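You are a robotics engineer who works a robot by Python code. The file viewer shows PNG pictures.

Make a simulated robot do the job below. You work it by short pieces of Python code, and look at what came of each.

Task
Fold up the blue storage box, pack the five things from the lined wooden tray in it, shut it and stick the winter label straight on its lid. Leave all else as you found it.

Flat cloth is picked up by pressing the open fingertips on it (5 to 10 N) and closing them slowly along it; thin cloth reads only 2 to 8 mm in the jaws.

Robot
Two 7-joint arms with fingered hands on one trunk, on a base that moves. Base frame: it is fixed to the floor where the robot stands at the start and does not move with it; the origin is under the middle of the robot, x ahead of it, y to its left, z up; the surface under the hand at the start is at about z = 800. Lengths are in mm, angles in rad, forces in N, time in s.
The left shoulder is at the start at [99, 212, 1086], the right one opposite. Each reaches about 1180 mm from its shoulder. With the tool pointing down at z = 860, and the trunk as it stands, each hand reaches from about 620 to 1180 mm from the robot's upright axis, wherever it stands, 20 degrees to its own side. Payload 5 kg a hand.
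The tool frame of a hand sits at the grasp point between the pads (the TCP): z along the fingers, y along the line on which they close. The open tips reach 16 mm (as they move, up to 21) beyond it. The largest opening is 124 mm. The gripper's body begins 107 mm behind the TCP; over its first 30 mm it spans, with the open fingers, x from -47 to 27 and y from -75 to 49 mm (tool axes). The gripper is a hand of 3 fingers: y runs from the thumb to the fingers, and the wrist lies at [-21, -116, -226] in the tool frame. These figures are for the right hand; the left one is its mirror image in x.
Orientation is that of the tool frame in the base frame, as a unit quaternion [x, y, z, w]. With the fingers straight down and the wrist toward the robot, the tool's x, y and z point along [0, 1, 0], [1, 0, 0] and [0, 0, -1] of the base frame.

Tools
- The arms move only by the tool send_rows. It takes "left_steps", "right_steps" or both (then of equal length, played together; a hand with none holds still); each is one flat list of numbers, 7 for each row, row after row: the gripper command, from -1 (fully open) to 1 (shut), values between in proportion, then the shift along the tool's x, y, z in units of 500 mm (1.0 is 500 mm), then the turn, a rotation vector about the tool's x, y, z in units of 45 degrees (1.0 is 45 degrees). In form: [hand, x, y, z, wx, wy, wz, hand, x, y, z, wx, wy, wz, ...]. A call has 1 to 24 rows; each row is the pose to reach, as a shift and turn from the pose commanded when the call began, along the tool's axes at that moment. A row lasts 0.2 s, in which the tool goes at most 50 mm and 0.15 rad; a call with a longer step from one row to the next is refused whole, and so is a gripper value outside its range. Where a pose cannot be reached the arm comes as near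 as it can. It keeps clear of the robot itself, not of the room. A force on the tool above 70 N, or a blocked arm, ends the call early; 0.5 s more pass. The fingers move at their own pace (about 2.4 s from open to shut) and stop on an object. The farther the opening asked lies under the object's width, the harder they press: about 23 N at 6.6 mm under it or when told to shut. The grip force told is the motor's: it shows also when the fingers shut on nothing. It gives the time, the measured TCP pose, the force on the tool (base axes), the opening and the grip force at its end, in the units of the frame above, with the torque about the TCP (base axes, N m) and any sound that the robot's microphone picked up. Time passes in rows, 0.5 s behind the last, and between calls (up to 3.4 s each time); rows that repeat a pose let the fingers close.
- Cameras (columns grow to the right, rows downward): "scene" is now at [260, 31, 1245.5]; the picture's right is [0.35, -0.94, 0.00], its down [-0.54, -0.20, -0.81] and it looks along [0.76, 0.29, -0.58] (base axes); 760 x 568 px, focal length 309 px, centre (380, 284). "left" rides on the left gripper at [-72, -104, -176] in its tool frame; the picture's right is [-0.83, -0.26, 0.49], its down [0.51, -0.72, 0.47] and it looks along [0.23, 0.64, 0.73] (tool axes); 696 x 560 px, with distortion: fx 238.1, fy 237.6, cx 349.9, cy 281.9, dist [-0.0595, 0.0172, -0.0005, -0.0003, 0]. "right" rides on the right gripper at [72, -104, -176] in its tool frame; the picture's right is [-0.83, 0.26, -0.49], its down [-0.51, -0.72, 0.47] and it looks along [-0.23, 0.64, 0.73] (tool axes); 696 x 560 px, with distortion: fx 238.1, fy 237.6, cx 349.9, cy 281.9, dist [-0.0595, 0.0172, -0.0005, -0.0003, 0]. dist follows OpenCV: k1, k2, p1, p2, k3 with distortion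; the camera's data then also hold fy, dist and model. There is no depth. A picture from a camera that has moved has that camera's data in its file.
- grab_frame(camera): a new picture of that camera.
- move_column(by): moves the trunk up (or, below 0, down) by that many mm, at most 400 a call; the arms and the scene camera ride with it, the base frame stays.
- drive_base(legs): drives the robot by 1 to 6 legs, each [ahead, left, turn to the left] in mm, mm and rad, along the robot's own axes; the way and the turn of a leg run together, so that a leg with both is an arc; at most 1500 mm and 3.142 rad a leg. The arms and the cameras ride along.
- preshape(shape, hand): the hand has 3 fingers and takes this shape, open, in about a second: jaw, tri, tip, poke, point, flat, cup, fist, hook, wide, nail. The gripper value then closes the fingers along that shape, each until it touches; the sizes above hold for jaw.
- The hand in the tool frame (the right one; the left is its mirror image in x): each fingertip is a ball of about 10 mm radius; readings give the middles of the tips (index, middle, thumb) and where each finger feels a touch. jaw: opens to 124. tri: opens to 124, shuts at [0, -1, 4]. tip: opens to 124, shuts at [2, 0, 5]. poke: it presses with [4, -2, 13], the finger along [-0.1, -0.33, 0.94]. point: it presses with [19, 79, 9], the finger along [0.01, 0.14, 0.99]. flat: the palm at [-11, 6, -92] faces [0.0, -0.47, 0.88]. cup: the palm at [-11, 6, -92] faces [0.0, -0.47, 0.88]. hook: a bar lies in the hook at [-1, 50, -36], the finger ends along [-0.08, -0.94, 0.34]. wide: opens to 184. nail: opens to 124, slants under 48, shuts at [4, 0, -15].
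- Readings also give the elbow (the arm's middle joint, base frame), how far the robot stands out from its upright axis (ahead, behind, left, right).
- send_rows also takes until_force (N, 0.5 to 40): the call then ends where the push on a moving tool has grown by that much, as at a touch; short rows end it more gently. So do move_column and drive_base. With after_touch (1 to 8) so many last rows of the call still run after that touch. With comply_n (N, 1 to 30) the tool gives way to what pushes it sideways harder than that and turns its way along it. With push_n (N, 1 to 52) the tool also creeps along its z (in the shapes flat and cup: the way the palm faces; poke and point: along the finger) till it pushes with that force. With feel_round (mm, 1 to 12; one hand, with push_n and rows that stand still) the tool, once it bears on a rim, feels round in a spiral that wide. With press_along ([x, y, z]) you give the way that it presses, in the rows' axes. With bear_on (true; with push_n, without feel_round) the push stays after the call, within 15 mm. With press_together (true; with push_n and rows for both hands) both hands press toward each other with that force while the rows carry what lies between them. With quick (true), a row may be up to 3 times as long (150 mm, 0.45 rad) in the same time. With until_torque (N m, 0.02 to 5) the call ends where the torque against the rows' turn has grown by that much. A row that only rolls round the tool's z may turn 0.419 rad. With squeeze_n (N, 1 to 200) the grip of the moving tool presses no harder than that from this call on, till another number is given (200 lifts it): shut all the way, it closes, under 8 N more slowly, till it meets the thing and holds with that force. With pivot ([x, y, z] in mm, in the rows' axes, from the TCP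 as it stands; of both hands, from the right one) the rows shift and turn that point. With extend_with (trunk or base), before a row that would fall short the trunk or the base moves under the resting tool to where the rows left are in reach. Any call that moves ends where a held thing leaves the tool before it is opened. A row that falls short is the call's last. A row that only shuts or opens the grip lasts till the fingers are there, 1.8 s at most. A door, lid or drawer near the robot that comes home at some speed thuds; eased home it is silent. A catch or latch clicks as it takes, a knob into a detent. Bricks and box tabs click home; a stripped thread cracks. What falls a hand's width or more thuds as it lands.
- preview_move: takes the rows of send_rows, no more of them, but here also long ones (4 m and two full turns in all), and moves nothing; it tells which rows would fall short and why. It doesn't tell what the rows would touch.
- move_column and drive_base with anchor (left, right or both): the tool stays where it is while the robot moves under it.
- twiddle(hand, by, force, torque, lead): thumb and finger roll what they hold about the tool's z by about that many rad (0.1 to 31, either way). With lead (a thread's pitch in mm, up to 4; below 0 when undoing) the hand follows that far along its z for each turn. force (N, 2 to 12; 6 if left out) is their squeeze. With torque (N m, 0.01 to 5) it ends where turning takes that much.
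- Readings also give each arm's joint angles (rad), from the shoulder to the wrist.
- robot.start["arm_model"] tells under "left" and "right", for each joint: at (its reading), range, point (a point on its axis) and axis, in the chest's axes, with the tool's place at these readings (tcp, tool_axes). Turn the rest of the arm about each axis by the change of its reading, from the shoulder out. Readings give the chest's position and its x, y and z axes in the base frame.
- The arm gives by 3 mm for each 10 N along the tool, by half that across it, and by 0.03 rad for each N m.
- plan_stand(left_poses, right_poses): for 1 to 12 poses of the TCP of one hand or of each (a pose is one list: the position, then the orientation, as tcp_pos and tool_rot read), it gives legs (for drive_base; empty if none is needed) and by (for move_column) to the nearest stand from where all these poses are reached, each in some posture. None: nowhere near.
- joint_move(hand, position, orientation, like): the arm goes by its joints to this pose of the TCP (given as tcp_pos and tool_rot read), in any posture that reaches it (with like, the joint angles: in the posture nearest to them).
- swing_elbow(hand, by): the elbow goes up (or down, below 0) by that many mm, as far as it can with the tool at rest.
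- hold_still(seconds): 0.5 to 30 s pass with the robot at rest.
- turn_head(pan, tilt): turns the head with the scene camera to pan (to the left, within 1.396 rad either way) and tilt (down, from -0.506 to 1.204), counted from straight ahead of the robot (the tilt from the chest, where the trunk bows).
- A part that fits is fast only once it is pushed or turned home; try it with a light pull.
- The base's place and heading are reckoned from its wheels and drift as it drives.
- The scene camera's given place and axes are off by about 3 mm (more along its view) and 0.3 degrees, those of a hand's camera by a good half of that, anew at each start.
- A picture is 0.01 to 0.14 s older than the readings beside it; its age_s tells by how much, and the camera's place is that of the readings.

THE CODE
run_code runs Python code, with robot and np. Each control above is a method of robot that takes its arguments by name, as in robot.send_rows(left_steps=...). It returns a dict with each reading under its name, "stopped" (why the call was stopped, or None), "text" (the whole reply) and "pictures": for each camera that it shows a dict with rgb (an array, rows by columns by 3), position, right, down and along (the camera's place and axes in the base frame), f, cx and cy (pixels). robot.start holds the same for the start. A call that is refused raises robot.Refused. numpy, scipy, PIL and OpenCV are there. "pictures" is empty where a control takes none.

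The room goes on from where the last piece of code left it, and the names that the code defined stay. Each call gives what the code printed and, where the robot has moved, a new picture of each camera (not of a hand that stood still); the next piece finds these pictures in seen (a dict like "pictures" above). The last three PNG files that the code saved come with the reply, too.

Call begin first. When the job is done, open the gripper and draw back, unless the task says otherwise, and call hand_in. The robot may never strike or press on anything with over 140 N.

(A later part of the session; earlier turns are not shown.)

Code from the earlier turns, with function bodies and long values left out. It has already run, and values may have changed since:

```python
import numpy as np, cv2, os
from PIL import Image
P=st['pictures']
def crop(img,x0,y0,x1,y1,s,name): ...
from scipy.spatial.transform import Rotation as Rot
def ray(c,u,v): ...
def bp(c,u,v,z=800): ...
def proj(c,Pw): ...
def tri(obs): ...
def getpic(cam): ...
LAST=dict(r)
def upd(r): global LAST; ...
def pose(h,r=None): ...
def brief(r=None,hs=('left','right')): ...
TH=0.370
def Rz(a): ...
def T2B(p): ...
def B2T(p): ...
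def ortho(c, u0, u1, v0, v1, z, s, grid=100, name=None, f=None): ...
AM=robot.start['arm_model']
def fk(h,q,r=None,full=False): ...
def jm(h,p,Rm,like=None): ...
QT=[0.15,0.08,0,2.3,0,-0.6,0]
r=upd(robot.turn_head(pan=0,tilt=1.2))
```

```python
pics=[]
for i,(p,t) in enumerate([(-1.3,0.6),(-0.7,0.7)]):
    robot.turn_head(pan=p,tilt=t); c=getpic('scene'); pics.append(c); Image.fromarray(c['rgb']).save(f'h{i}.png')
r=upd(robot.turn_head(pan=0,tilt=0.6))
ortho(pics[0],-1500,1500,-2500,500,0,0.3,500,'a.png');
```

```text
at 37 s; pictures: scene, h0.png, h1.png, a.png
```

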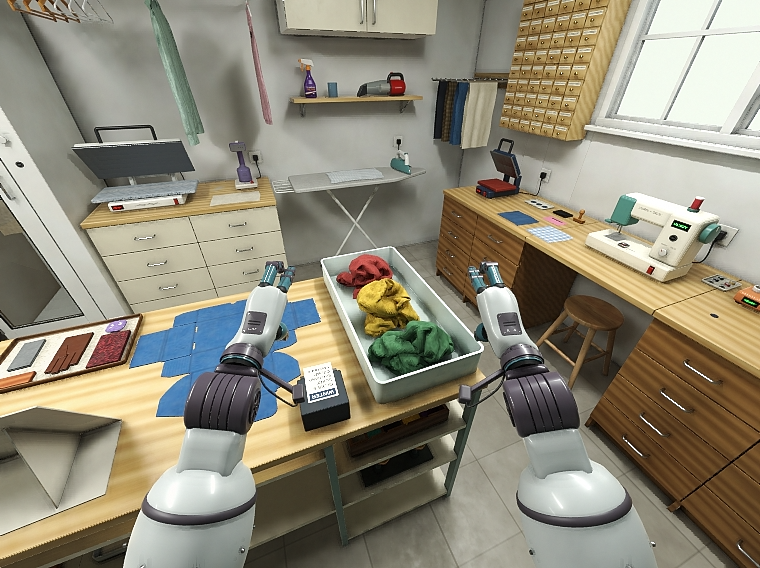

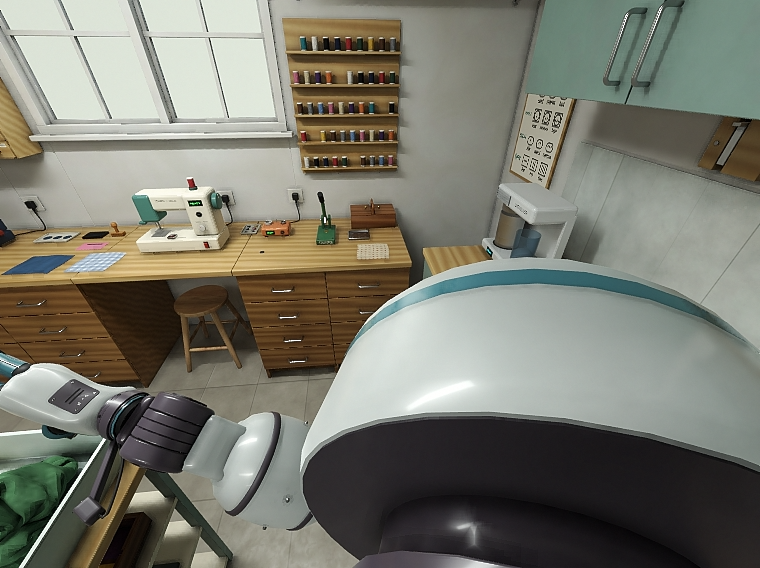

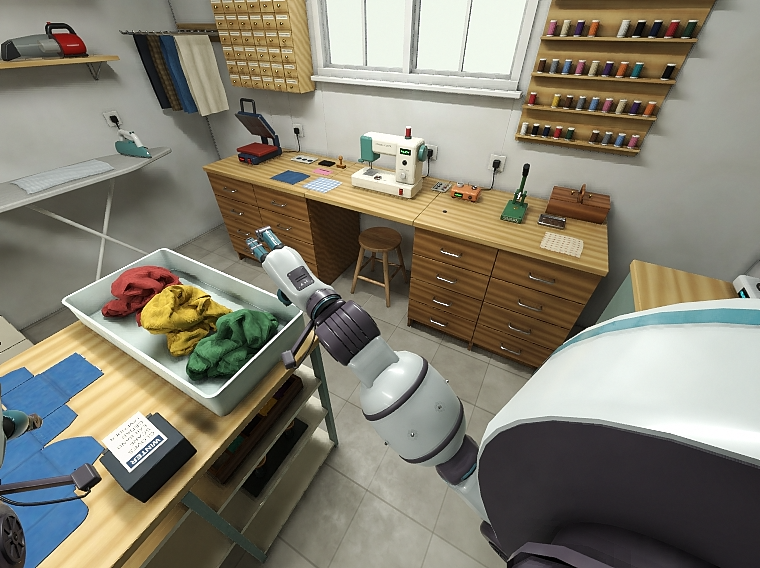

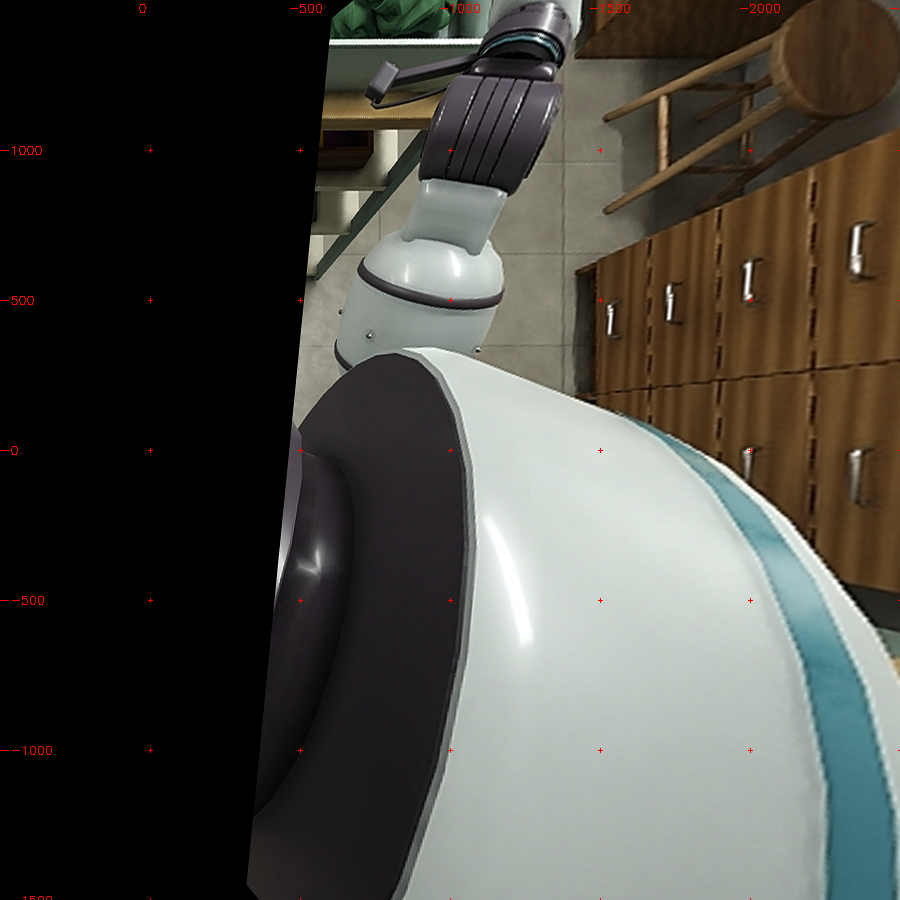

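```python
print(B2T(bp(pics[1],632,261,900)),B2T(bp(pics[1],608,270,760)),B2T(bp(pics[1],608,270,800)))
def wrap(a): return (a+np.pi)%(2*np.pi)-np.pi
def base_T():
    x,y,hd=LAST['robot x, y, heading']; p=B2T([x,y,0]); return p[0],p[1],wrap(hd-TH)
def drive_to(u,v,hd=None):
    x,y,h0=LAST['robot x, y, heading']
    tgt=T2B([u,v,0]); d=(tgt-np.array([x,y,0]))@Rz(h0)
    legs=[]
    if np.hypot(d[0],d[1])>3: legs.append([float(d[0]),float(d[1]),0.0])
    if hd is not None and abs(wrap(hd+TH-h0))>0.004: legs.append([0,0,float(wrap(hd+TH-h0))])
    if not legs: return LAST
    r=upd(robot.drive_base(legs=legs)); print(r['stopped'],np.round(base_T(),3).tolist()); return r
drive_to(100,-900,None)
drive_to(100,-900,np.pi/2)
r=upd(robot.turn_head(pan=-1.0,tilt=0.8))
```

```text
[ -280.9 -1314.5   900. ] [ -265.6 -1454.1   760. ] [ -248.2 -1384.9   800. ]
None [98.149, -910.616, -0.408]
None [97.612, -900.111, 1.545]
at 52 s; pictures: scene, right, left
```

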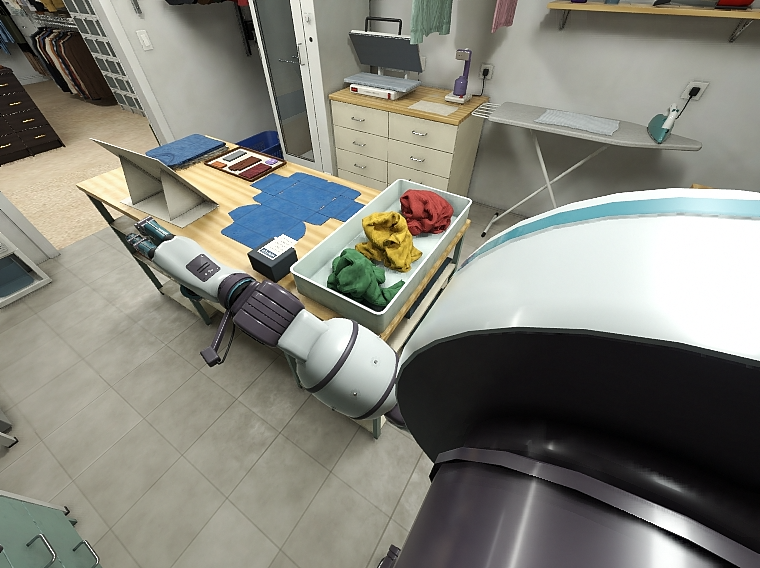

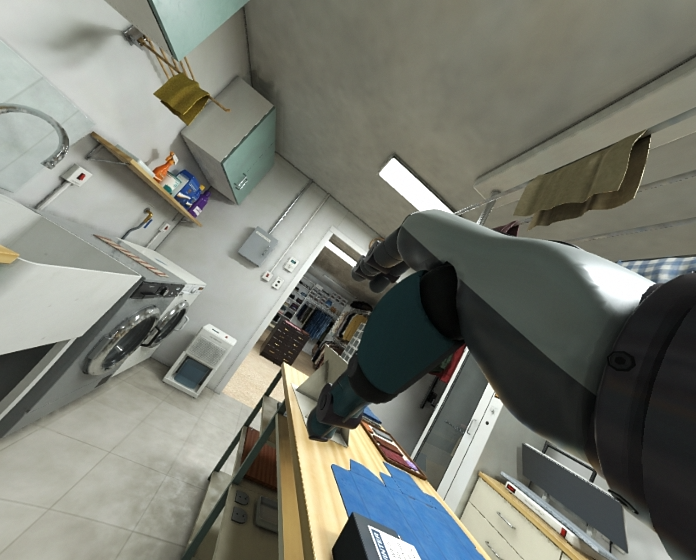

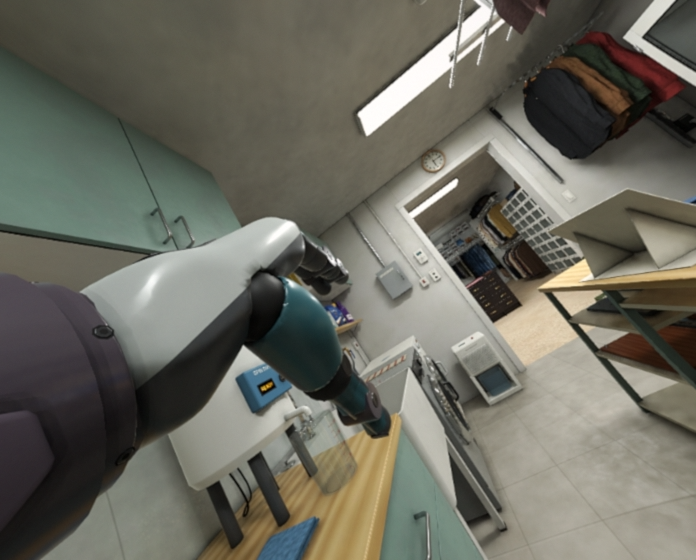

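```python
c=seen['scene']
ortho(c,400,1500,-800,500,800,0.6,100,'a.png')
drive_to(150,-1000,np.pi/2)
drive_to(900,-1000,np.pi/2)
r=upd(robot.turn_head(pan=-0.3,tilt=1.0))
```

```text
None [154.048, -1002.659, 1.577]
None [904.165, -1005.827, 1.566]
at 63 s; pictures: scene, right, left, a.png
```

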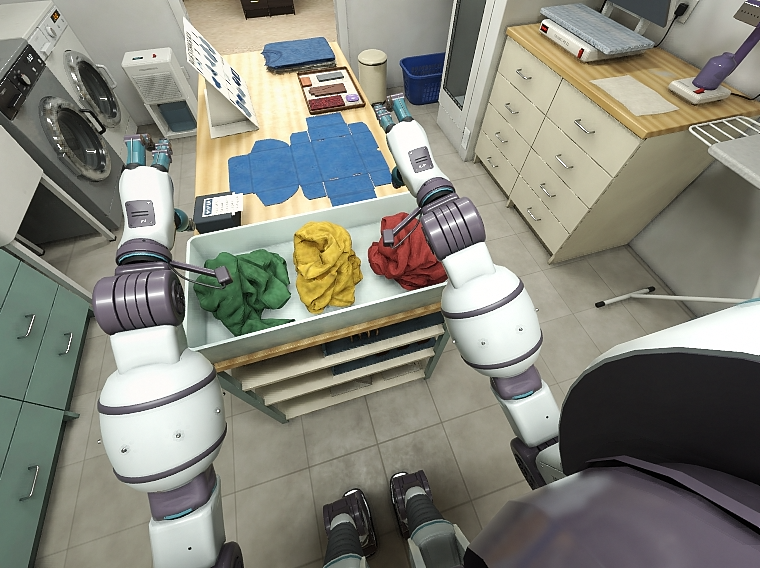

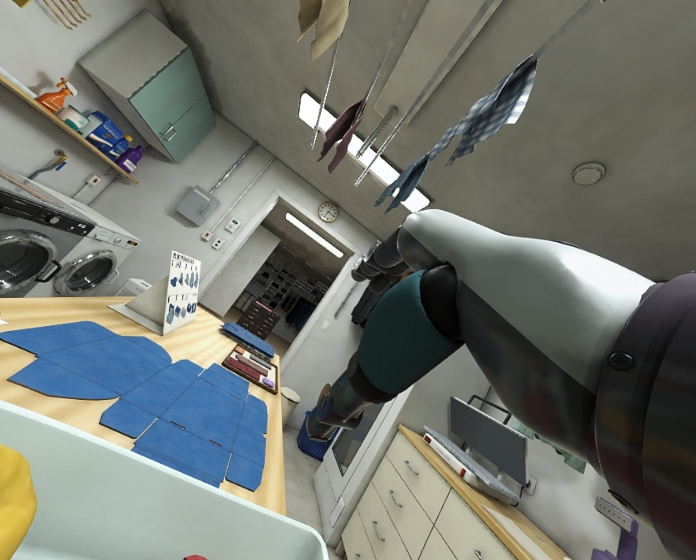

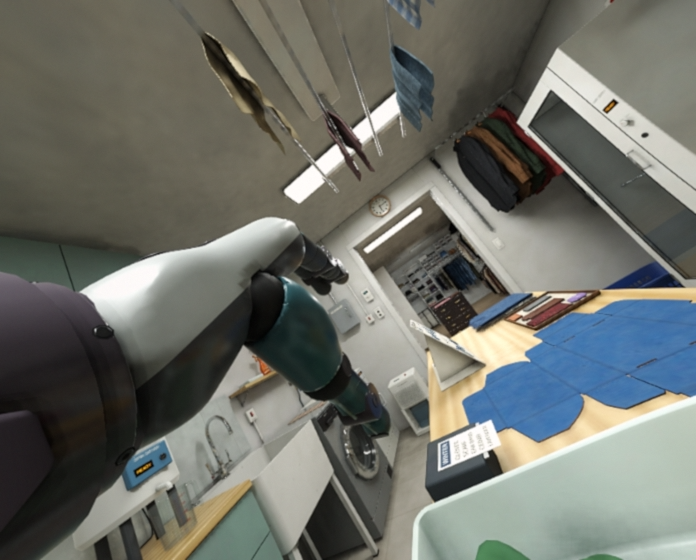

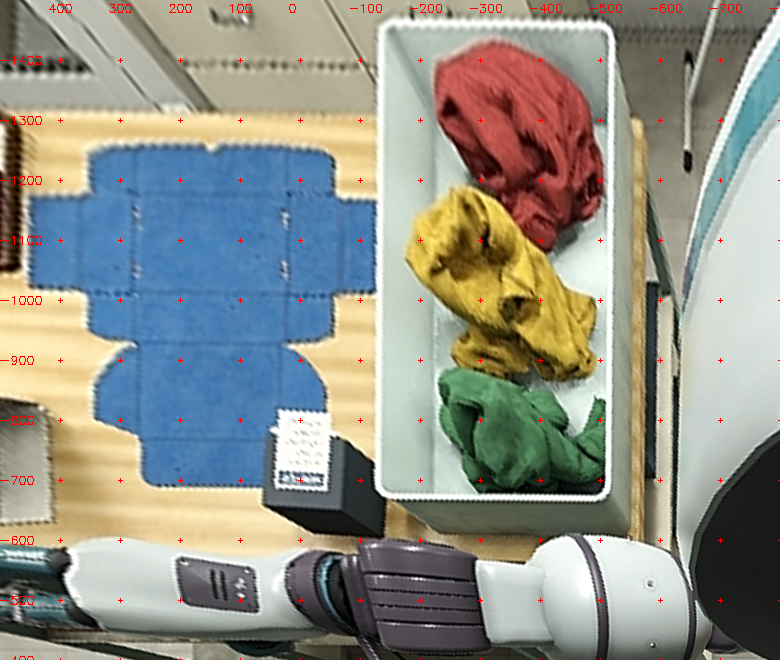

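```python
c=seen['scene']
for p in [(553,264),(478,165),(598,305),(650,290),(628,247)]: print(p,B2T(bp(c,*p,0)))
print(B2T(bp(c,643,135,900)),B2T(bp(c,508,30,900)),B2T(bp(c,690,135,900)))
drive_to(1700,-980,np.pi/2)
r=upd(robot.turn_head(pan=-0.1,tilt=0.9))
```

```text
(553, 264) [2275.4 -143.     0. ]
(478, 165) [2282.   860.5    0. ]
(598, 305) [2348.3 -466.1    0. ]
(650, 290) [2702.1 -473.6    0. ]
(628, 247) [2810.  -170.6    0. ]
[2108.8 -200.6  900. ] [2134.8  761.6  900. ] [2265.5 -250.   900. ]
None [1691.838, -988.489, 1.552]
at 72 s; pictures: scene, right, left
```

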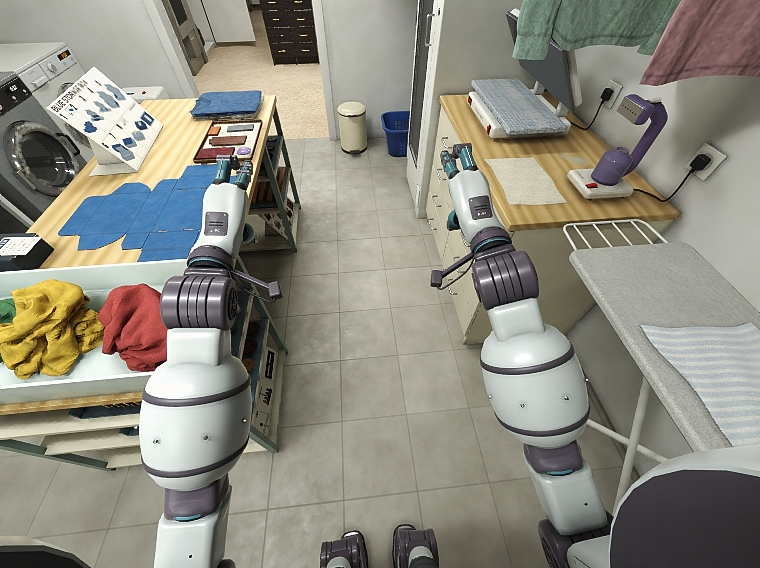

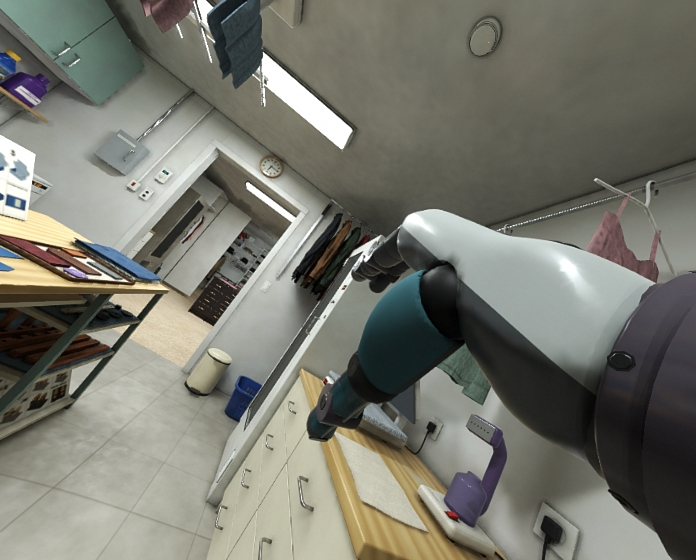

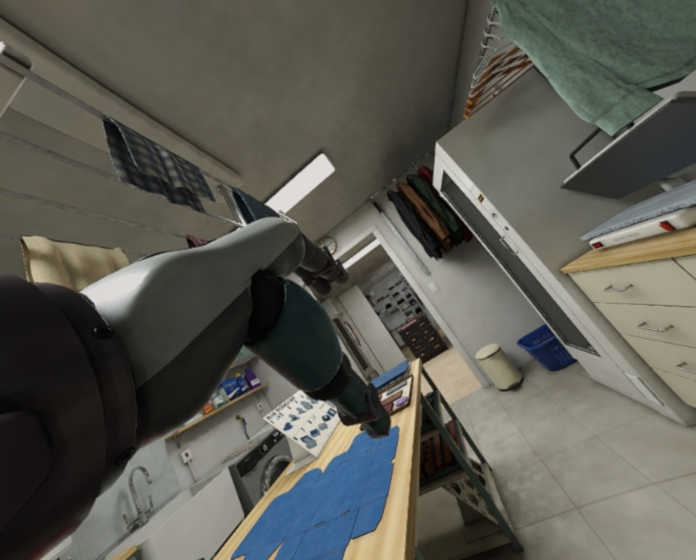

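```python
drive_to(1780,-900,np.pi)
drive_to(1780,-100,np.pi)
drive_to(1700,600,np.pi)
r=upd(robot.turn_head(pan=0,tilt=0.55))
```

```text
None [1778.104, -893.559, -3.122]
None [1787.61, -108.575, 3.117]
None [1710.075, 596.905, 3.099]
at 93 s; pictures: scene, right, left
```

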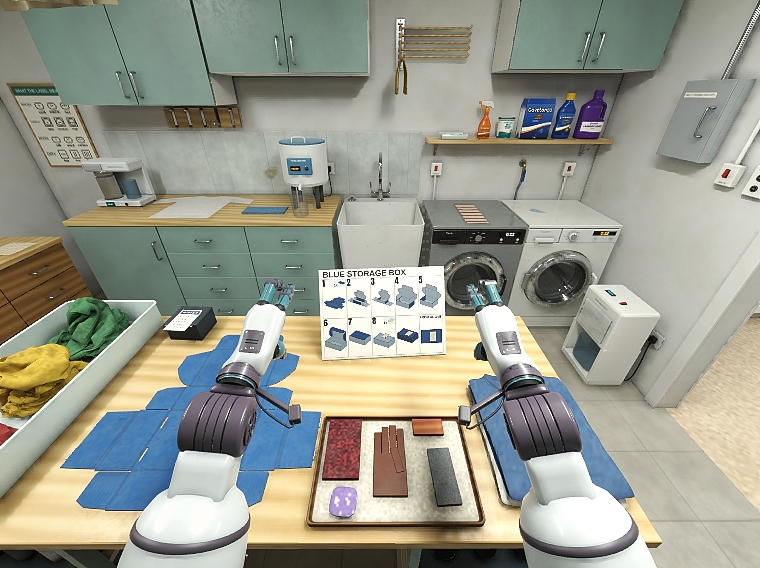

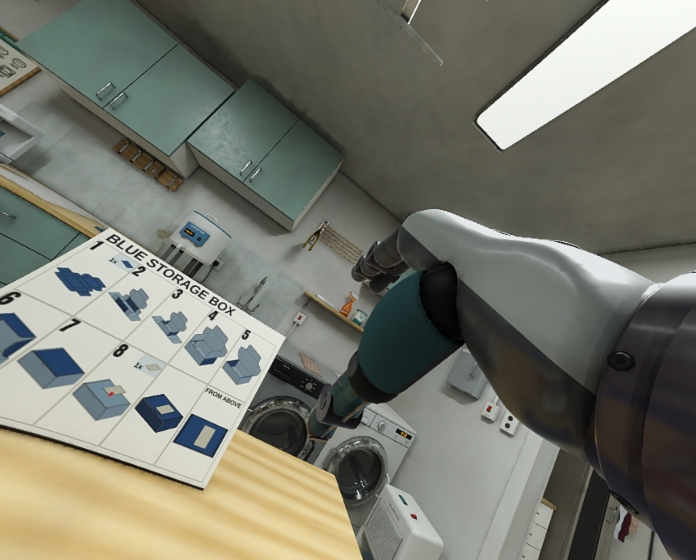

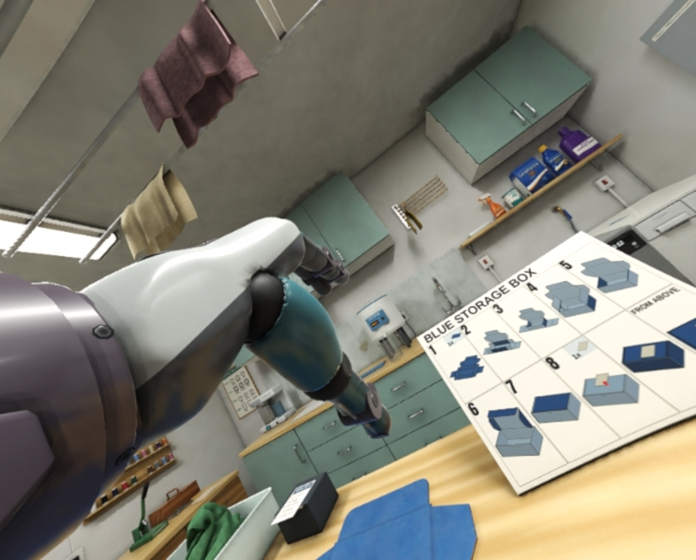

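```python
c=seen['scene']
e1=bp(c,0,541);e2=bp(c,661,541); d=e2-e1; print(e1,e2,np.arctan2(d[1],d[0])+np.pi/2-TH)
Image.fromarray(c['rgb'][500:568,0:760]).resize((1520,136)).save('a.png')
WF=dict(th=TH+np.pi,o=T2B([1310,137,0]))
def W2B(p): return np.array(p,float)@Rz(WF['th']).T+WF['o']
def B2W(p): return (np.array(p,float)-WF['o'])@Rz(WF['th'])
def RW2B(R): return Rz(WF['th'])@R
def RB2W(R): return Rz(WF['th']).T@R
def orthoW(c,x0,x1,y0,y1,z,s,grid=50,name=None): return ortho(c,x0,x1,y0,y1,z,s,grid,name,W2B)
orthoW(c,-50,800,-1100,500,800,0.8,100,'b.png')
cr=seen['right'];cl=seen['left']
print(tri([(c,319,270),(cr,109,228),(cl,417,337)]), tri([(c,443,265),(cr,284,334),(cl,581,231)]), tri([(c,445,353),(cr,204,488)]), tri([(c,322,360),(cl,519,493)]))
SH=[B2W(tri(o)[0]) for o in ([(c,319,270),(cr,109,228),(cl,417,337)],[(c,443,265),(cr,284,334),(cl,581,231)],[(c,445,353),(cr,204,488)],[(c,322,360),(cl,519,493)])]
print(SH)
```

```text
[1259.   330.1  800. ] [ 829.7 1583.1  800. ] 3.101660273726122
(array([ 477.7,  650.3, 1063.8]), [1.6, 3.3, 0.4]) (array([ 311.2, 1034.4, 1065.8]), [1.1, 1.8, 3.1]) (array([ 400.9, 1089.9,  763.2]), [0.1, 0.1]) (array([594.6, 698.2, 784. ]), [0.5, 1.3])
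[array([ 629.5, -296.6, 1063.8]), array([ 645.8, -714.9, 1065.8]), array([ 542.1, -734.2,  763.2]), array([ 503.1, -298.9,  784. ])]
at 93 s; pictures: a.png, b.png
```

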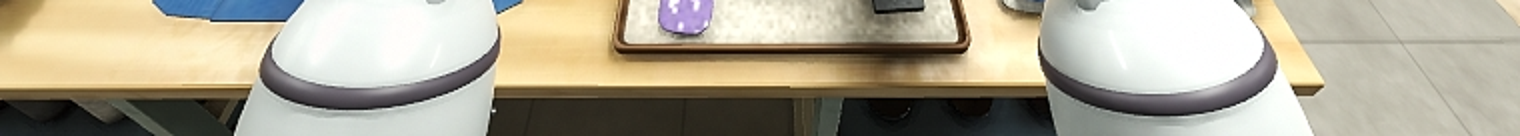

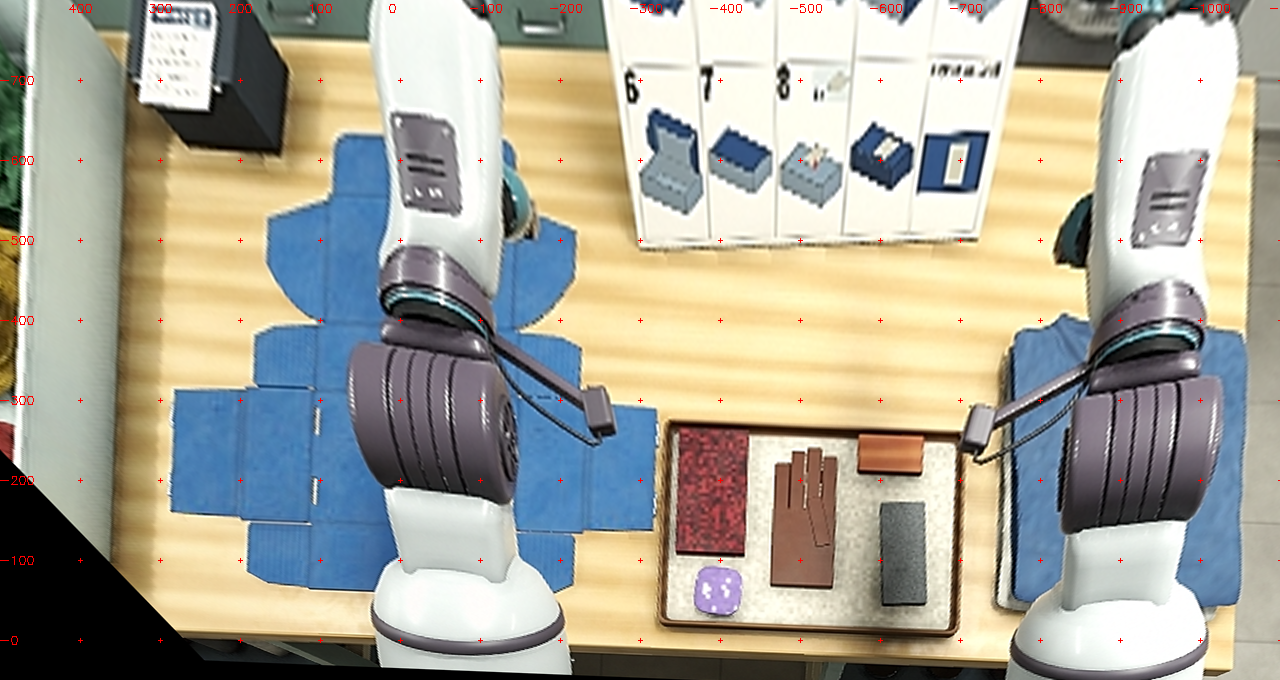

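```python
WF=dict(th=TH+3.1017,o=W2B([3,-17,0]))
SH=[B2W(tri(o)[0]) for o in ([(c,319,270),(cr,109,228),(cl,417,337)],[(c,443,265),(cr,284,334),(cl,581,231)])]+[B2W(bp(c,445,353,803)),B2W(bp(c,322,360,803))]
print(SH, B2W(e1),B2W(e2))
CMD={}
GR={'left':-1.0,'right':-1.0}
def cur(h):
    p,R=pose(h); return B2W(p),RB2W(R.as_matrix())
def sync(h=None):
    for k in ([h] if h else ['left','right']): CMD[k]=cur(k)
def mkrows(h,wps):
    # wps: list of (p,R,g) in W
    p0,R0=CMD[h]; out=[]
    for p,R,g in wps:
        d=R0.T@(np.array(p,float)-p0); w=Rot.from_matrix(R0.T@R).as_rotvec()
        out+= [float(np.clip(g,-1,1))]+[float(x) for x in d/500]+[float(x) for x in w/(np.pi/4)]
    return out
def interp(p0,R0,p1,R1,n):
    w=Rot.from_matrix(R0.T@R1).as_rotvec()
    return [(p0+(np.array(p1,float)-p0)*k/n,R0@Rot.from_rotvec(w*k/n).as_matrix()) for k in range(1,n+1)]
def nsteps(p0,R0,p1,R1,v=40,w=0.12):
    return int(max(1,np.ceil(np.linalg.norm(np.array(p1)-p0)/v),np.ceil(Rot.from_matrix(R0.T@R1).magnitude()/w)))
def run(wl=None,wr=None,**kw):
    # lists of (p,R,g); splits in calls of 24
    W={k:v for k,v in (('left',wl),('right',wr)) if v}
    n=max(len(v) for v in W.values())
    for k in W: W[k]=list(W[k])+[W[k][-1]]*(n-len(W[k]))
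    i=0
    while i<n:
        j=min(n,i+24)
        a={k+'_steps':mkrows(k,W[k][i:j]) for k in W}
        r=upd(robot.send_rows(**a,**kw))
        for k in W: GR[k]=W[k][j-1][2]
        if r['stopped'] or 'push_n' in kw or 'comply_n' in kw:
            for k in W: sync(k)
            if r['stopped']: print('STOP:',r['stopped']); return r
        else:
            for k in W: CMD[k]=(np.array(W[k][j-1][0],float),W[k][j-1][1])
        i=j
    return r
def path(h,pts,v=40,w=0.12,hold=0,start=None):
    # pts: list of (p,R,g) with None = keep
    p0,R0=start[:2] if start else CMD[h]; g=start[2] if start else GR[h]; out=[]
    for it in pts:
        p,R,g1=(list(it)+[None,None])[:3]
        p=p0 if p is None else np.array(p,float); R=R0 if R is None else R; g=g if g1 is None else g1
        out+=[(a,b,g) for a,b in interp(p0,R0,p,R,nsteps(p0,R0,p,R,v,w))]; p0,R0=p,R
    return out+[out[-1]]*hold
def mv(h,p=None,R=None,g=None,v=40,w=0.12,hold=0,**kw):
    wp=path(h,[(p,R,g)],v,w,hold)
    return run(**{('wl' if h=='left' else 'wr'):wp},**kw)
def st(hs=('left','right')):
    r=LAST
    for h in hs:
        p,R=cur(h); F=np.array(r[h+'_ft_force'])@Rz(WF['th'])
        err=np.linalg.norm(p-CMD[h][0]); er=Rot.from_matrix(R.T@CMD[h][1]).magnitude()
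        print(f"{h}: p={p} err={err:.1f}/{er:.3f} z={np.round(R[:,2],2).tolist()} y={np.round(R[:,1],2).tolist()} F={F} w={r[h+'_grip_width']} gf={r[h+'_grip_force']} {r[h+'_shape']} elb={B2W(r[h+'_elbow'])}")
    ex=[l for l in r['text'].split('\n') if any(s in l.lower() for s in('sound','touch','click','thud','short','stopped'))]
    if ex: print(ex)
def Rzy(z,y):
    z=np.array(z,float);z/=np.linalg.norm(z);y=np.array(y,float);y=y-z*(y@z);y/=np.linalg.norm(y)
    return np.stack([np.cross(y,z),y,z],1)
def shape(h,s):
    r=upd(robot.preshape(shape=s,hand=h)); GR[h]=-1.0; return r
sync()
CAMT={}
for h in('left','right'):
    p,R=pose(h,robot.start);R=R.as_matrix();cc=P[h]
    CAMT[h]=(R.T@(cc['position']-p),R.T@np.stack([cc['right'],cc['down'],cc['along']],1))
print(CAMT)
st()
print(B2W([*LAST['robot x, y, heading'][:2],0]))
```

```text
[array([ 637.1, -254.4, 1063.8]), array([ 670.1, -671.7, 1065.8]), array([ 526.4, -683.6,  803. ]), array([ 493.5, -265. ,  803. ])] [  1.8 301.8 800. ] [    1.8 -1022.7   800. ]
{'left': (array([ -72.4, -103.7, -175.7]), array([[-0.8,  0.5,  0.2],
       [-0.3, -0.7,  0.6],
       [ 0.5,  0.5,  0.7]])), 'right': (array([  73.1, -102.6, -175.7]), array([[-0.8, -0.5, -0.2],
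       [ 0.3, -0.7,  0.6],
       [-0.5,  0.5,  0.7]]))}
left: p=[ 267.4 -251.3 1144.5] err=0.0/0.000 z=[0.87, 0.04, -0.5] y=[0.5, -0.07, 0.86] F=[ 0.   0.1 -0.8] w=123.8 gf=0.0 jaw elb=[-340.  -184.2  896.1]
right: p=[ 266.1 -666.8 1145.1] err=0.0/0.000 z=[0.87, -0.04, -0.5] y=[0.5, 0.07, 0.86] F=[-1.2 -0.4  0.5] w=123.7 gf=0.0 jaw elb=[-339.7 -781.   908. ]
[-385.1 -458.6    0. ]
at 93 s; pictures: none, as the robot has not moved
```

```python
def camW(h,p,R):
    return p+R@CAMT[h][0], R@CAMT[h][1]
def rectq(c,corners,W,H,name=None):
    a,b,cc,d=[np.array(x) for x in corners]
    s,t=np.meshgrid((np.arange(W)+.5)/W,(np.arange(H)+.5)/H)
    s=s.ravel()[:,None];t=t.ravel()[:,None]
    pts=(a*(1-s)+b*s)*(1-t)+(d*(1-s)+cc*s)*t
    uv=proj(c,W2B(pts)).astype(np.float32).reshape(H,W,2)
    im=cv2.remap(c['rgb'],uv[...,0],uv[...,1],cv2.INTER_LANCZOS4)
    if name: Image.fromarray(im).save(name)
    return im
nS=np.cross(SH[1]-SH[0],SH[3]-SH[0]); nS/=np.linalg.norm(nS); nS=nS*np.sign(nS[2]); print(nS)
shape('right','fist')
R=Rzy([0.72,-0.04,-0.69],[0.69,0,0.72])
box=np.array([[x,y,z] for x in(-37,36) for y in(-65,52) for z in(-159,-13)])
p=np.array([500,-610,950.])
print(((p+box@R.T-SH[0])@nS).min(), (camW('right',p,R)[0]-SH[0])@nS, camW('right',p,R)[0])
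mv('right',p,R); st(['right'])
rectq(getpic('right'),SH,1500,1050,'a.png');
```

```text
[-0.9 -0.1  0.5]
83.85137684737816 275.70281053294656 [ 304.4 -529.9  995.3]
right: p=[ 500.2 -611.6  950.5] err=1.7/0.006 z=[0.73, -0.04, -0.69] y=[0.69, 0.0, 0.73] F=[-0.2 -0.6  0. ] w=0.0 gf=0.1 fist elb=[-160.1 -746.4  948. ]
at 98 s; pictures: scene, right, a.png
```

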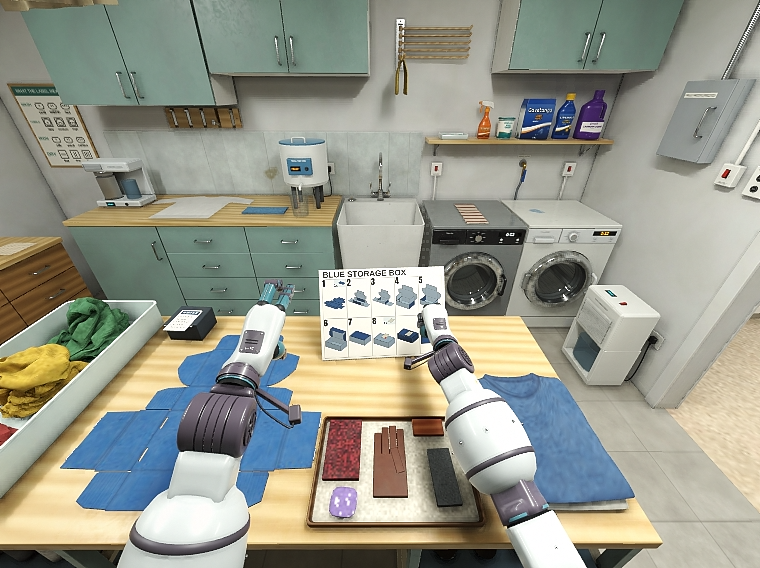

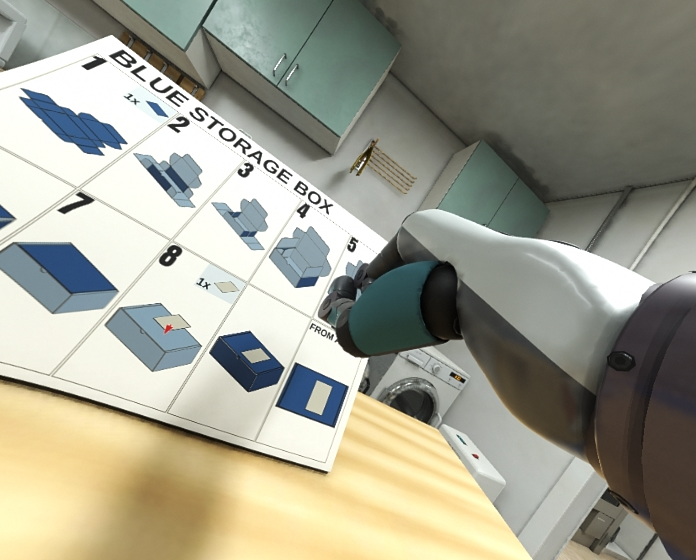

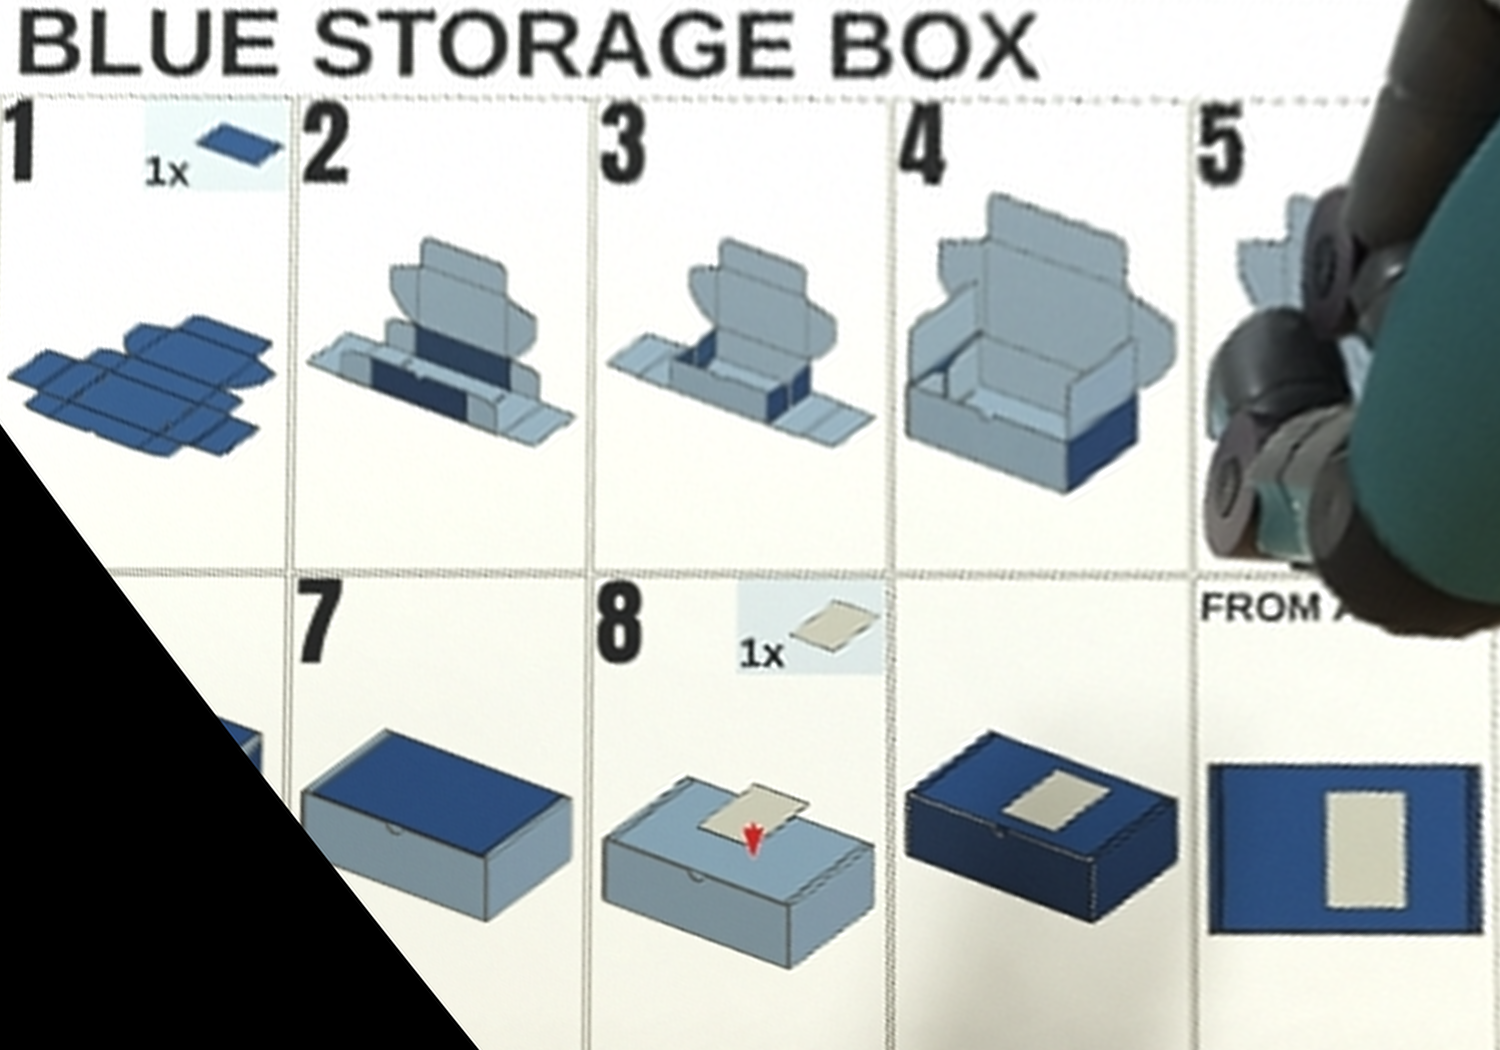

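```python
mv('right',[520,-720,1000],R); c1=getpic('right')
rectq(c1,SH,1500,1050,'a.png');
mv('right',[470,-450,940],R); c2=getpic('right')
rectq(c2,SH,1500,1050,'b.png');
mv('right',[300,-600,1050],R); st(['right'])
```

```text
right: p=[ 298.7 -601.4 1047.6] err=3.1/0.002 z=[0.72, -0.04, -0.69] y=[0.69, -0.0, 0.72] F=[-0.5 -0.   0.2] w=0.0 gf=0.0 fist elb=[-244.6 -905.3  974.6]
at 104 s; pictures: scene, right, a.png, b.png
```

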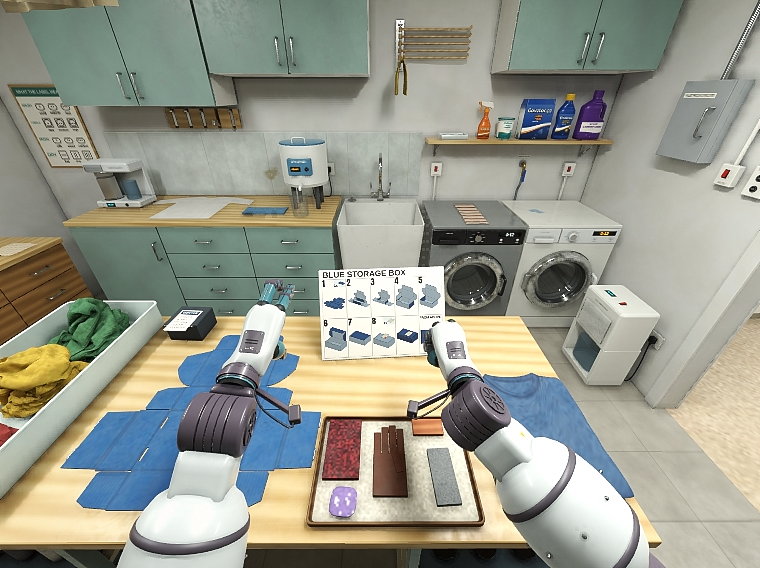

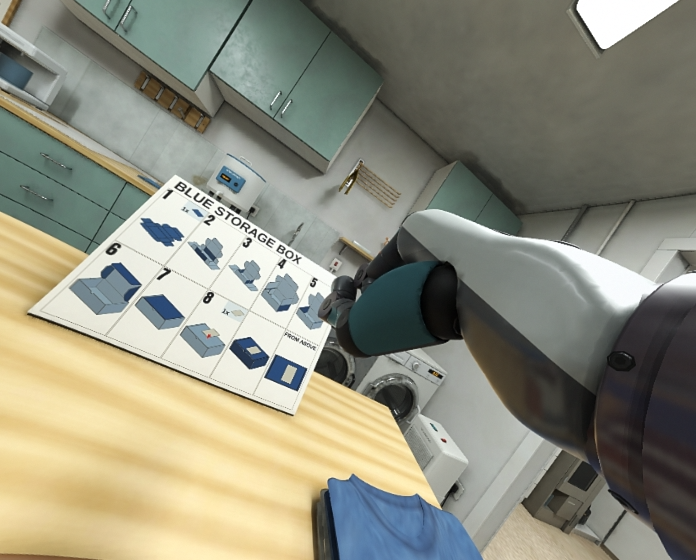

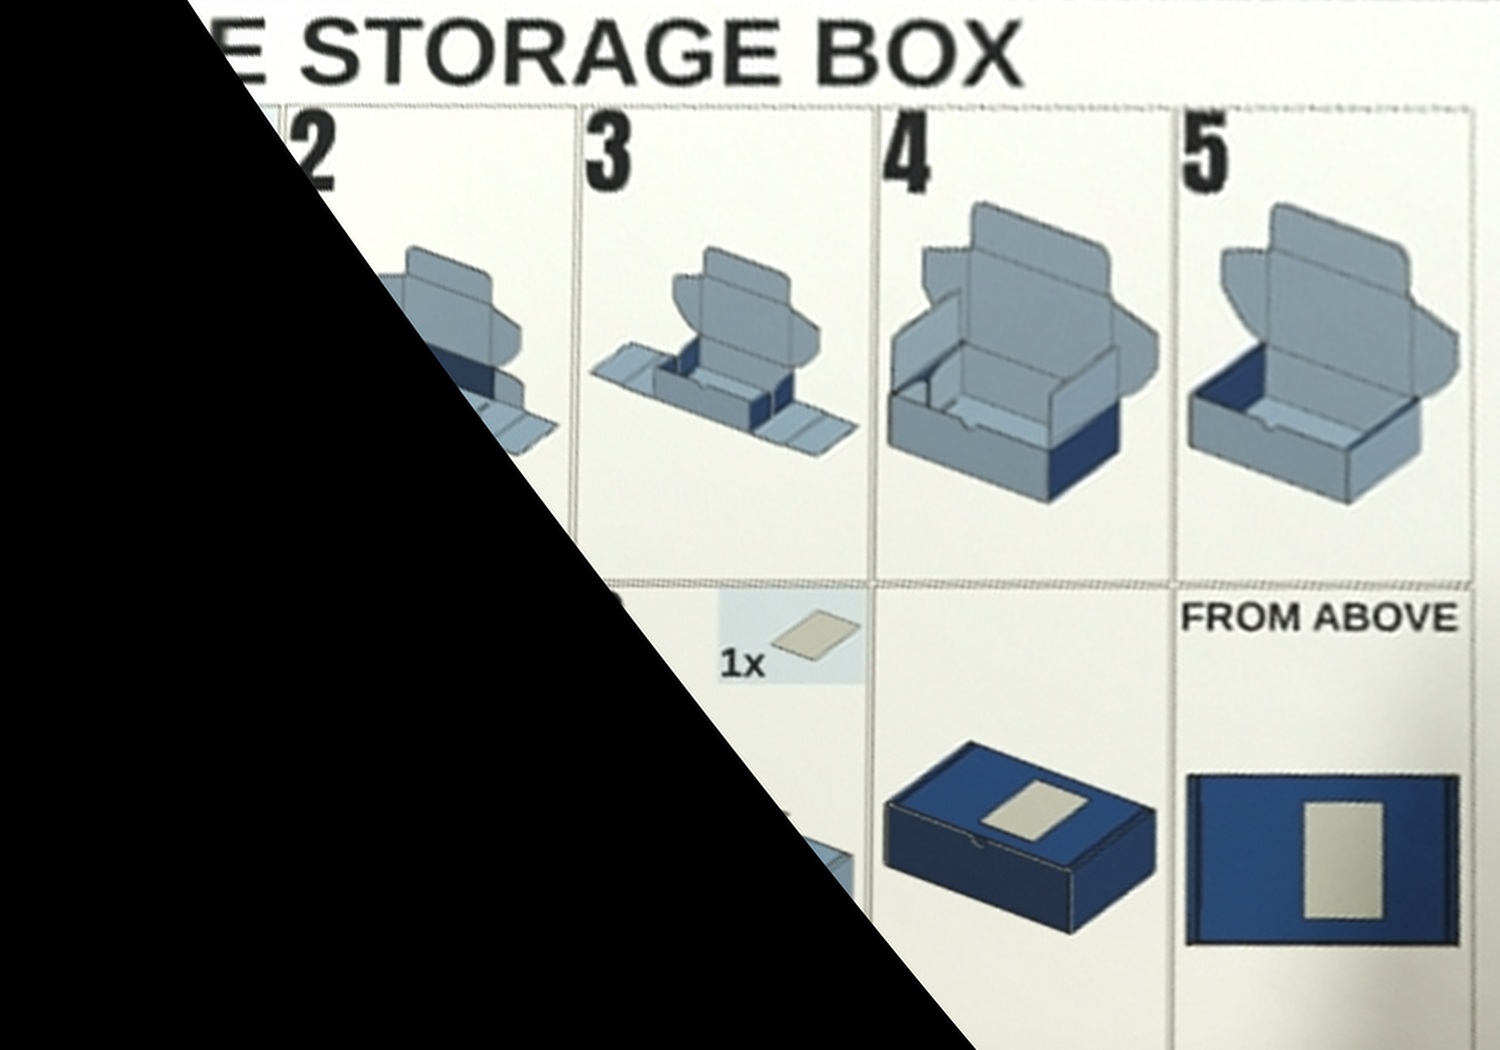

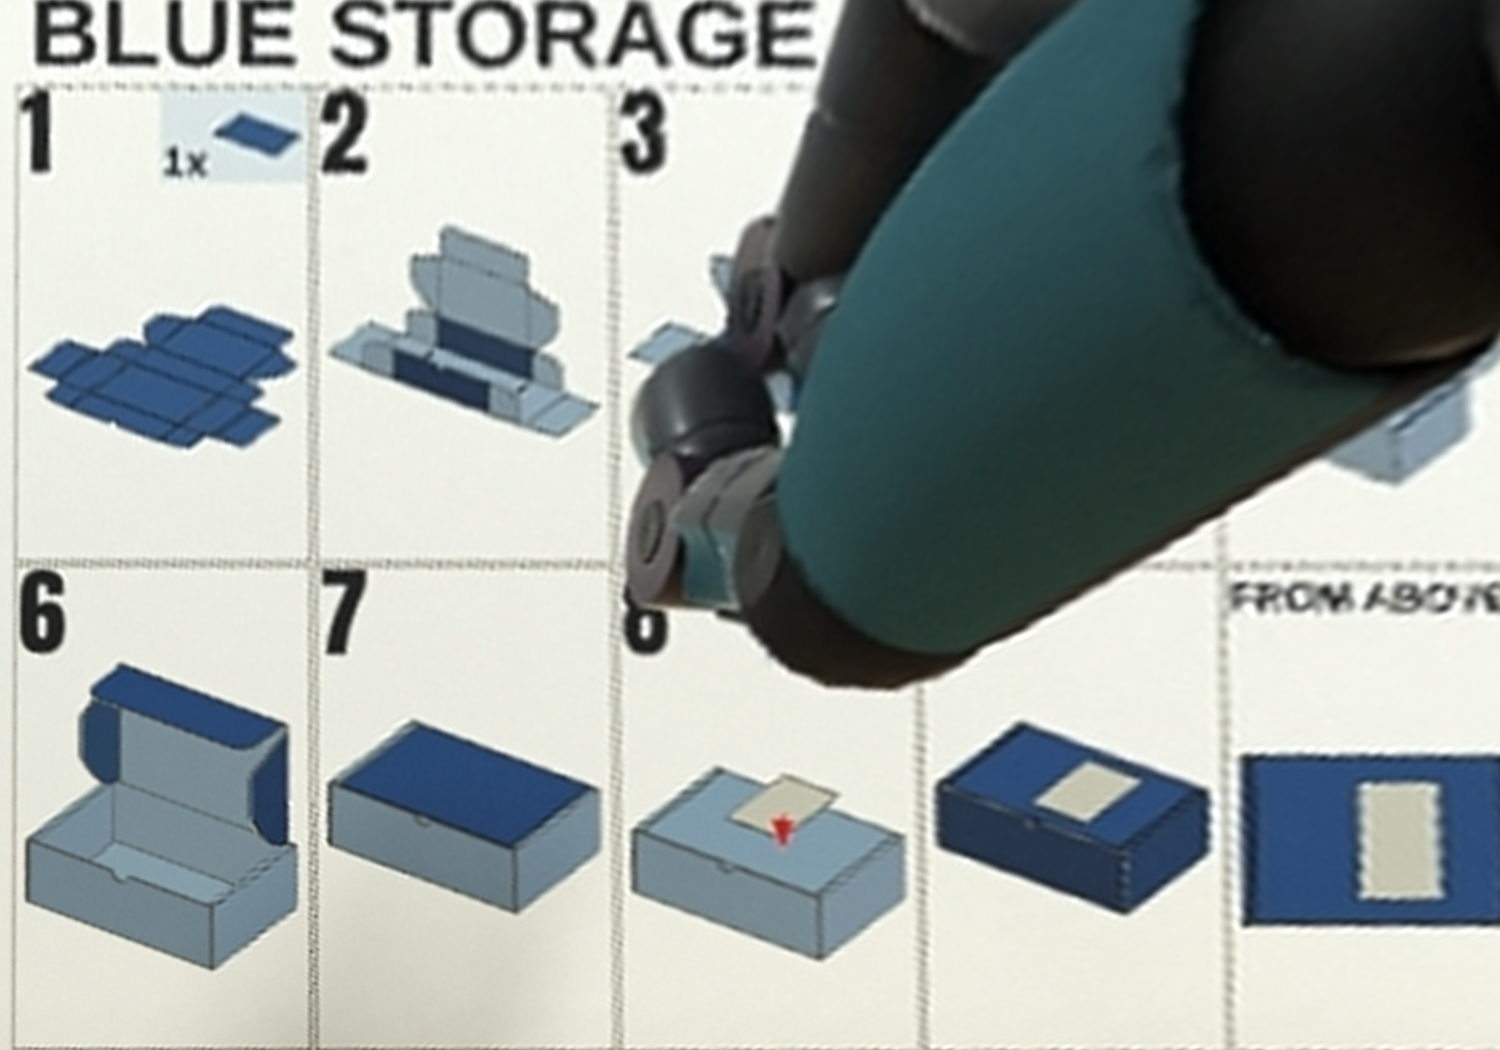

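```python
def base_W():
    x,y,hd=LAST['robot x, y, heading']; p=B2W([x,y,0]); return p[0],p[1],wrap(hd-WF['th'])
def drive_W(x1,y1,hd=None,**kw):
    x,y,h0=LAST['robot x, y, heading']
    tgt=W2B([x1,y1,0]); d=(tgt-np.array([x,y,0]))@Rz(h0)
    legs=[]
    if np.hypot(d[0],d[1])>3: legs.append([float(d[0]),float(d[1]),0.0])
    if hd is not None and abs(wrap(hd+WF['th']-h0))>0.004: legs.append([0,0,float(wrap(hd+WF['th']-h0))])
    if not legs: return LAST
    r=upd(robot.drive_base(legs=legs,**kw)); print(r['stopped'],np.round(base_W(),3).tolist(),r['stands out']); sync(); return r
mv('right',[270,-760,1145],Rzy([0.87,0,-0.5],[0.5,0,0.87]))
mv('left',[270,-150,1145],Rzy([0.87,0,-0.5],[0.5,0,0.87]))
drive_W(-520,0,0)
r=upd(robot.turn_head(pan=0,tilt=0.7))
st()
c=getpic('scene'); orthoW(c,-50,800,-500,500,800,1.2,100,'a.png');
```

```text
None [-520.104, -5.815, -0.005] [708.0, 260.0, 460.0, 655.0]
left: p=[ 133.3  300.3 1148.7] err=3.0/0.003 z=[0.87, -0.0, -0.5] y=[0.5, -0.01, 0.87] F=[ 0.3 -0.5 -0.8] w=123.8 gf=0.0 jaw elb=[-489.8  378.   923.3]
right: p=[ 130.4 -309.9 1146.2] err=1.7/0.003 z=[0.87, -0.01, -0.5] y=[0.5, -0.0, 0.87] F=[-0.5 -0.  -0.4] w=0.0 gf=0.0 fist elb=[-481.  -567.6 1042.3]
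at 113 s; pictures: scene, right, left, a.png
```

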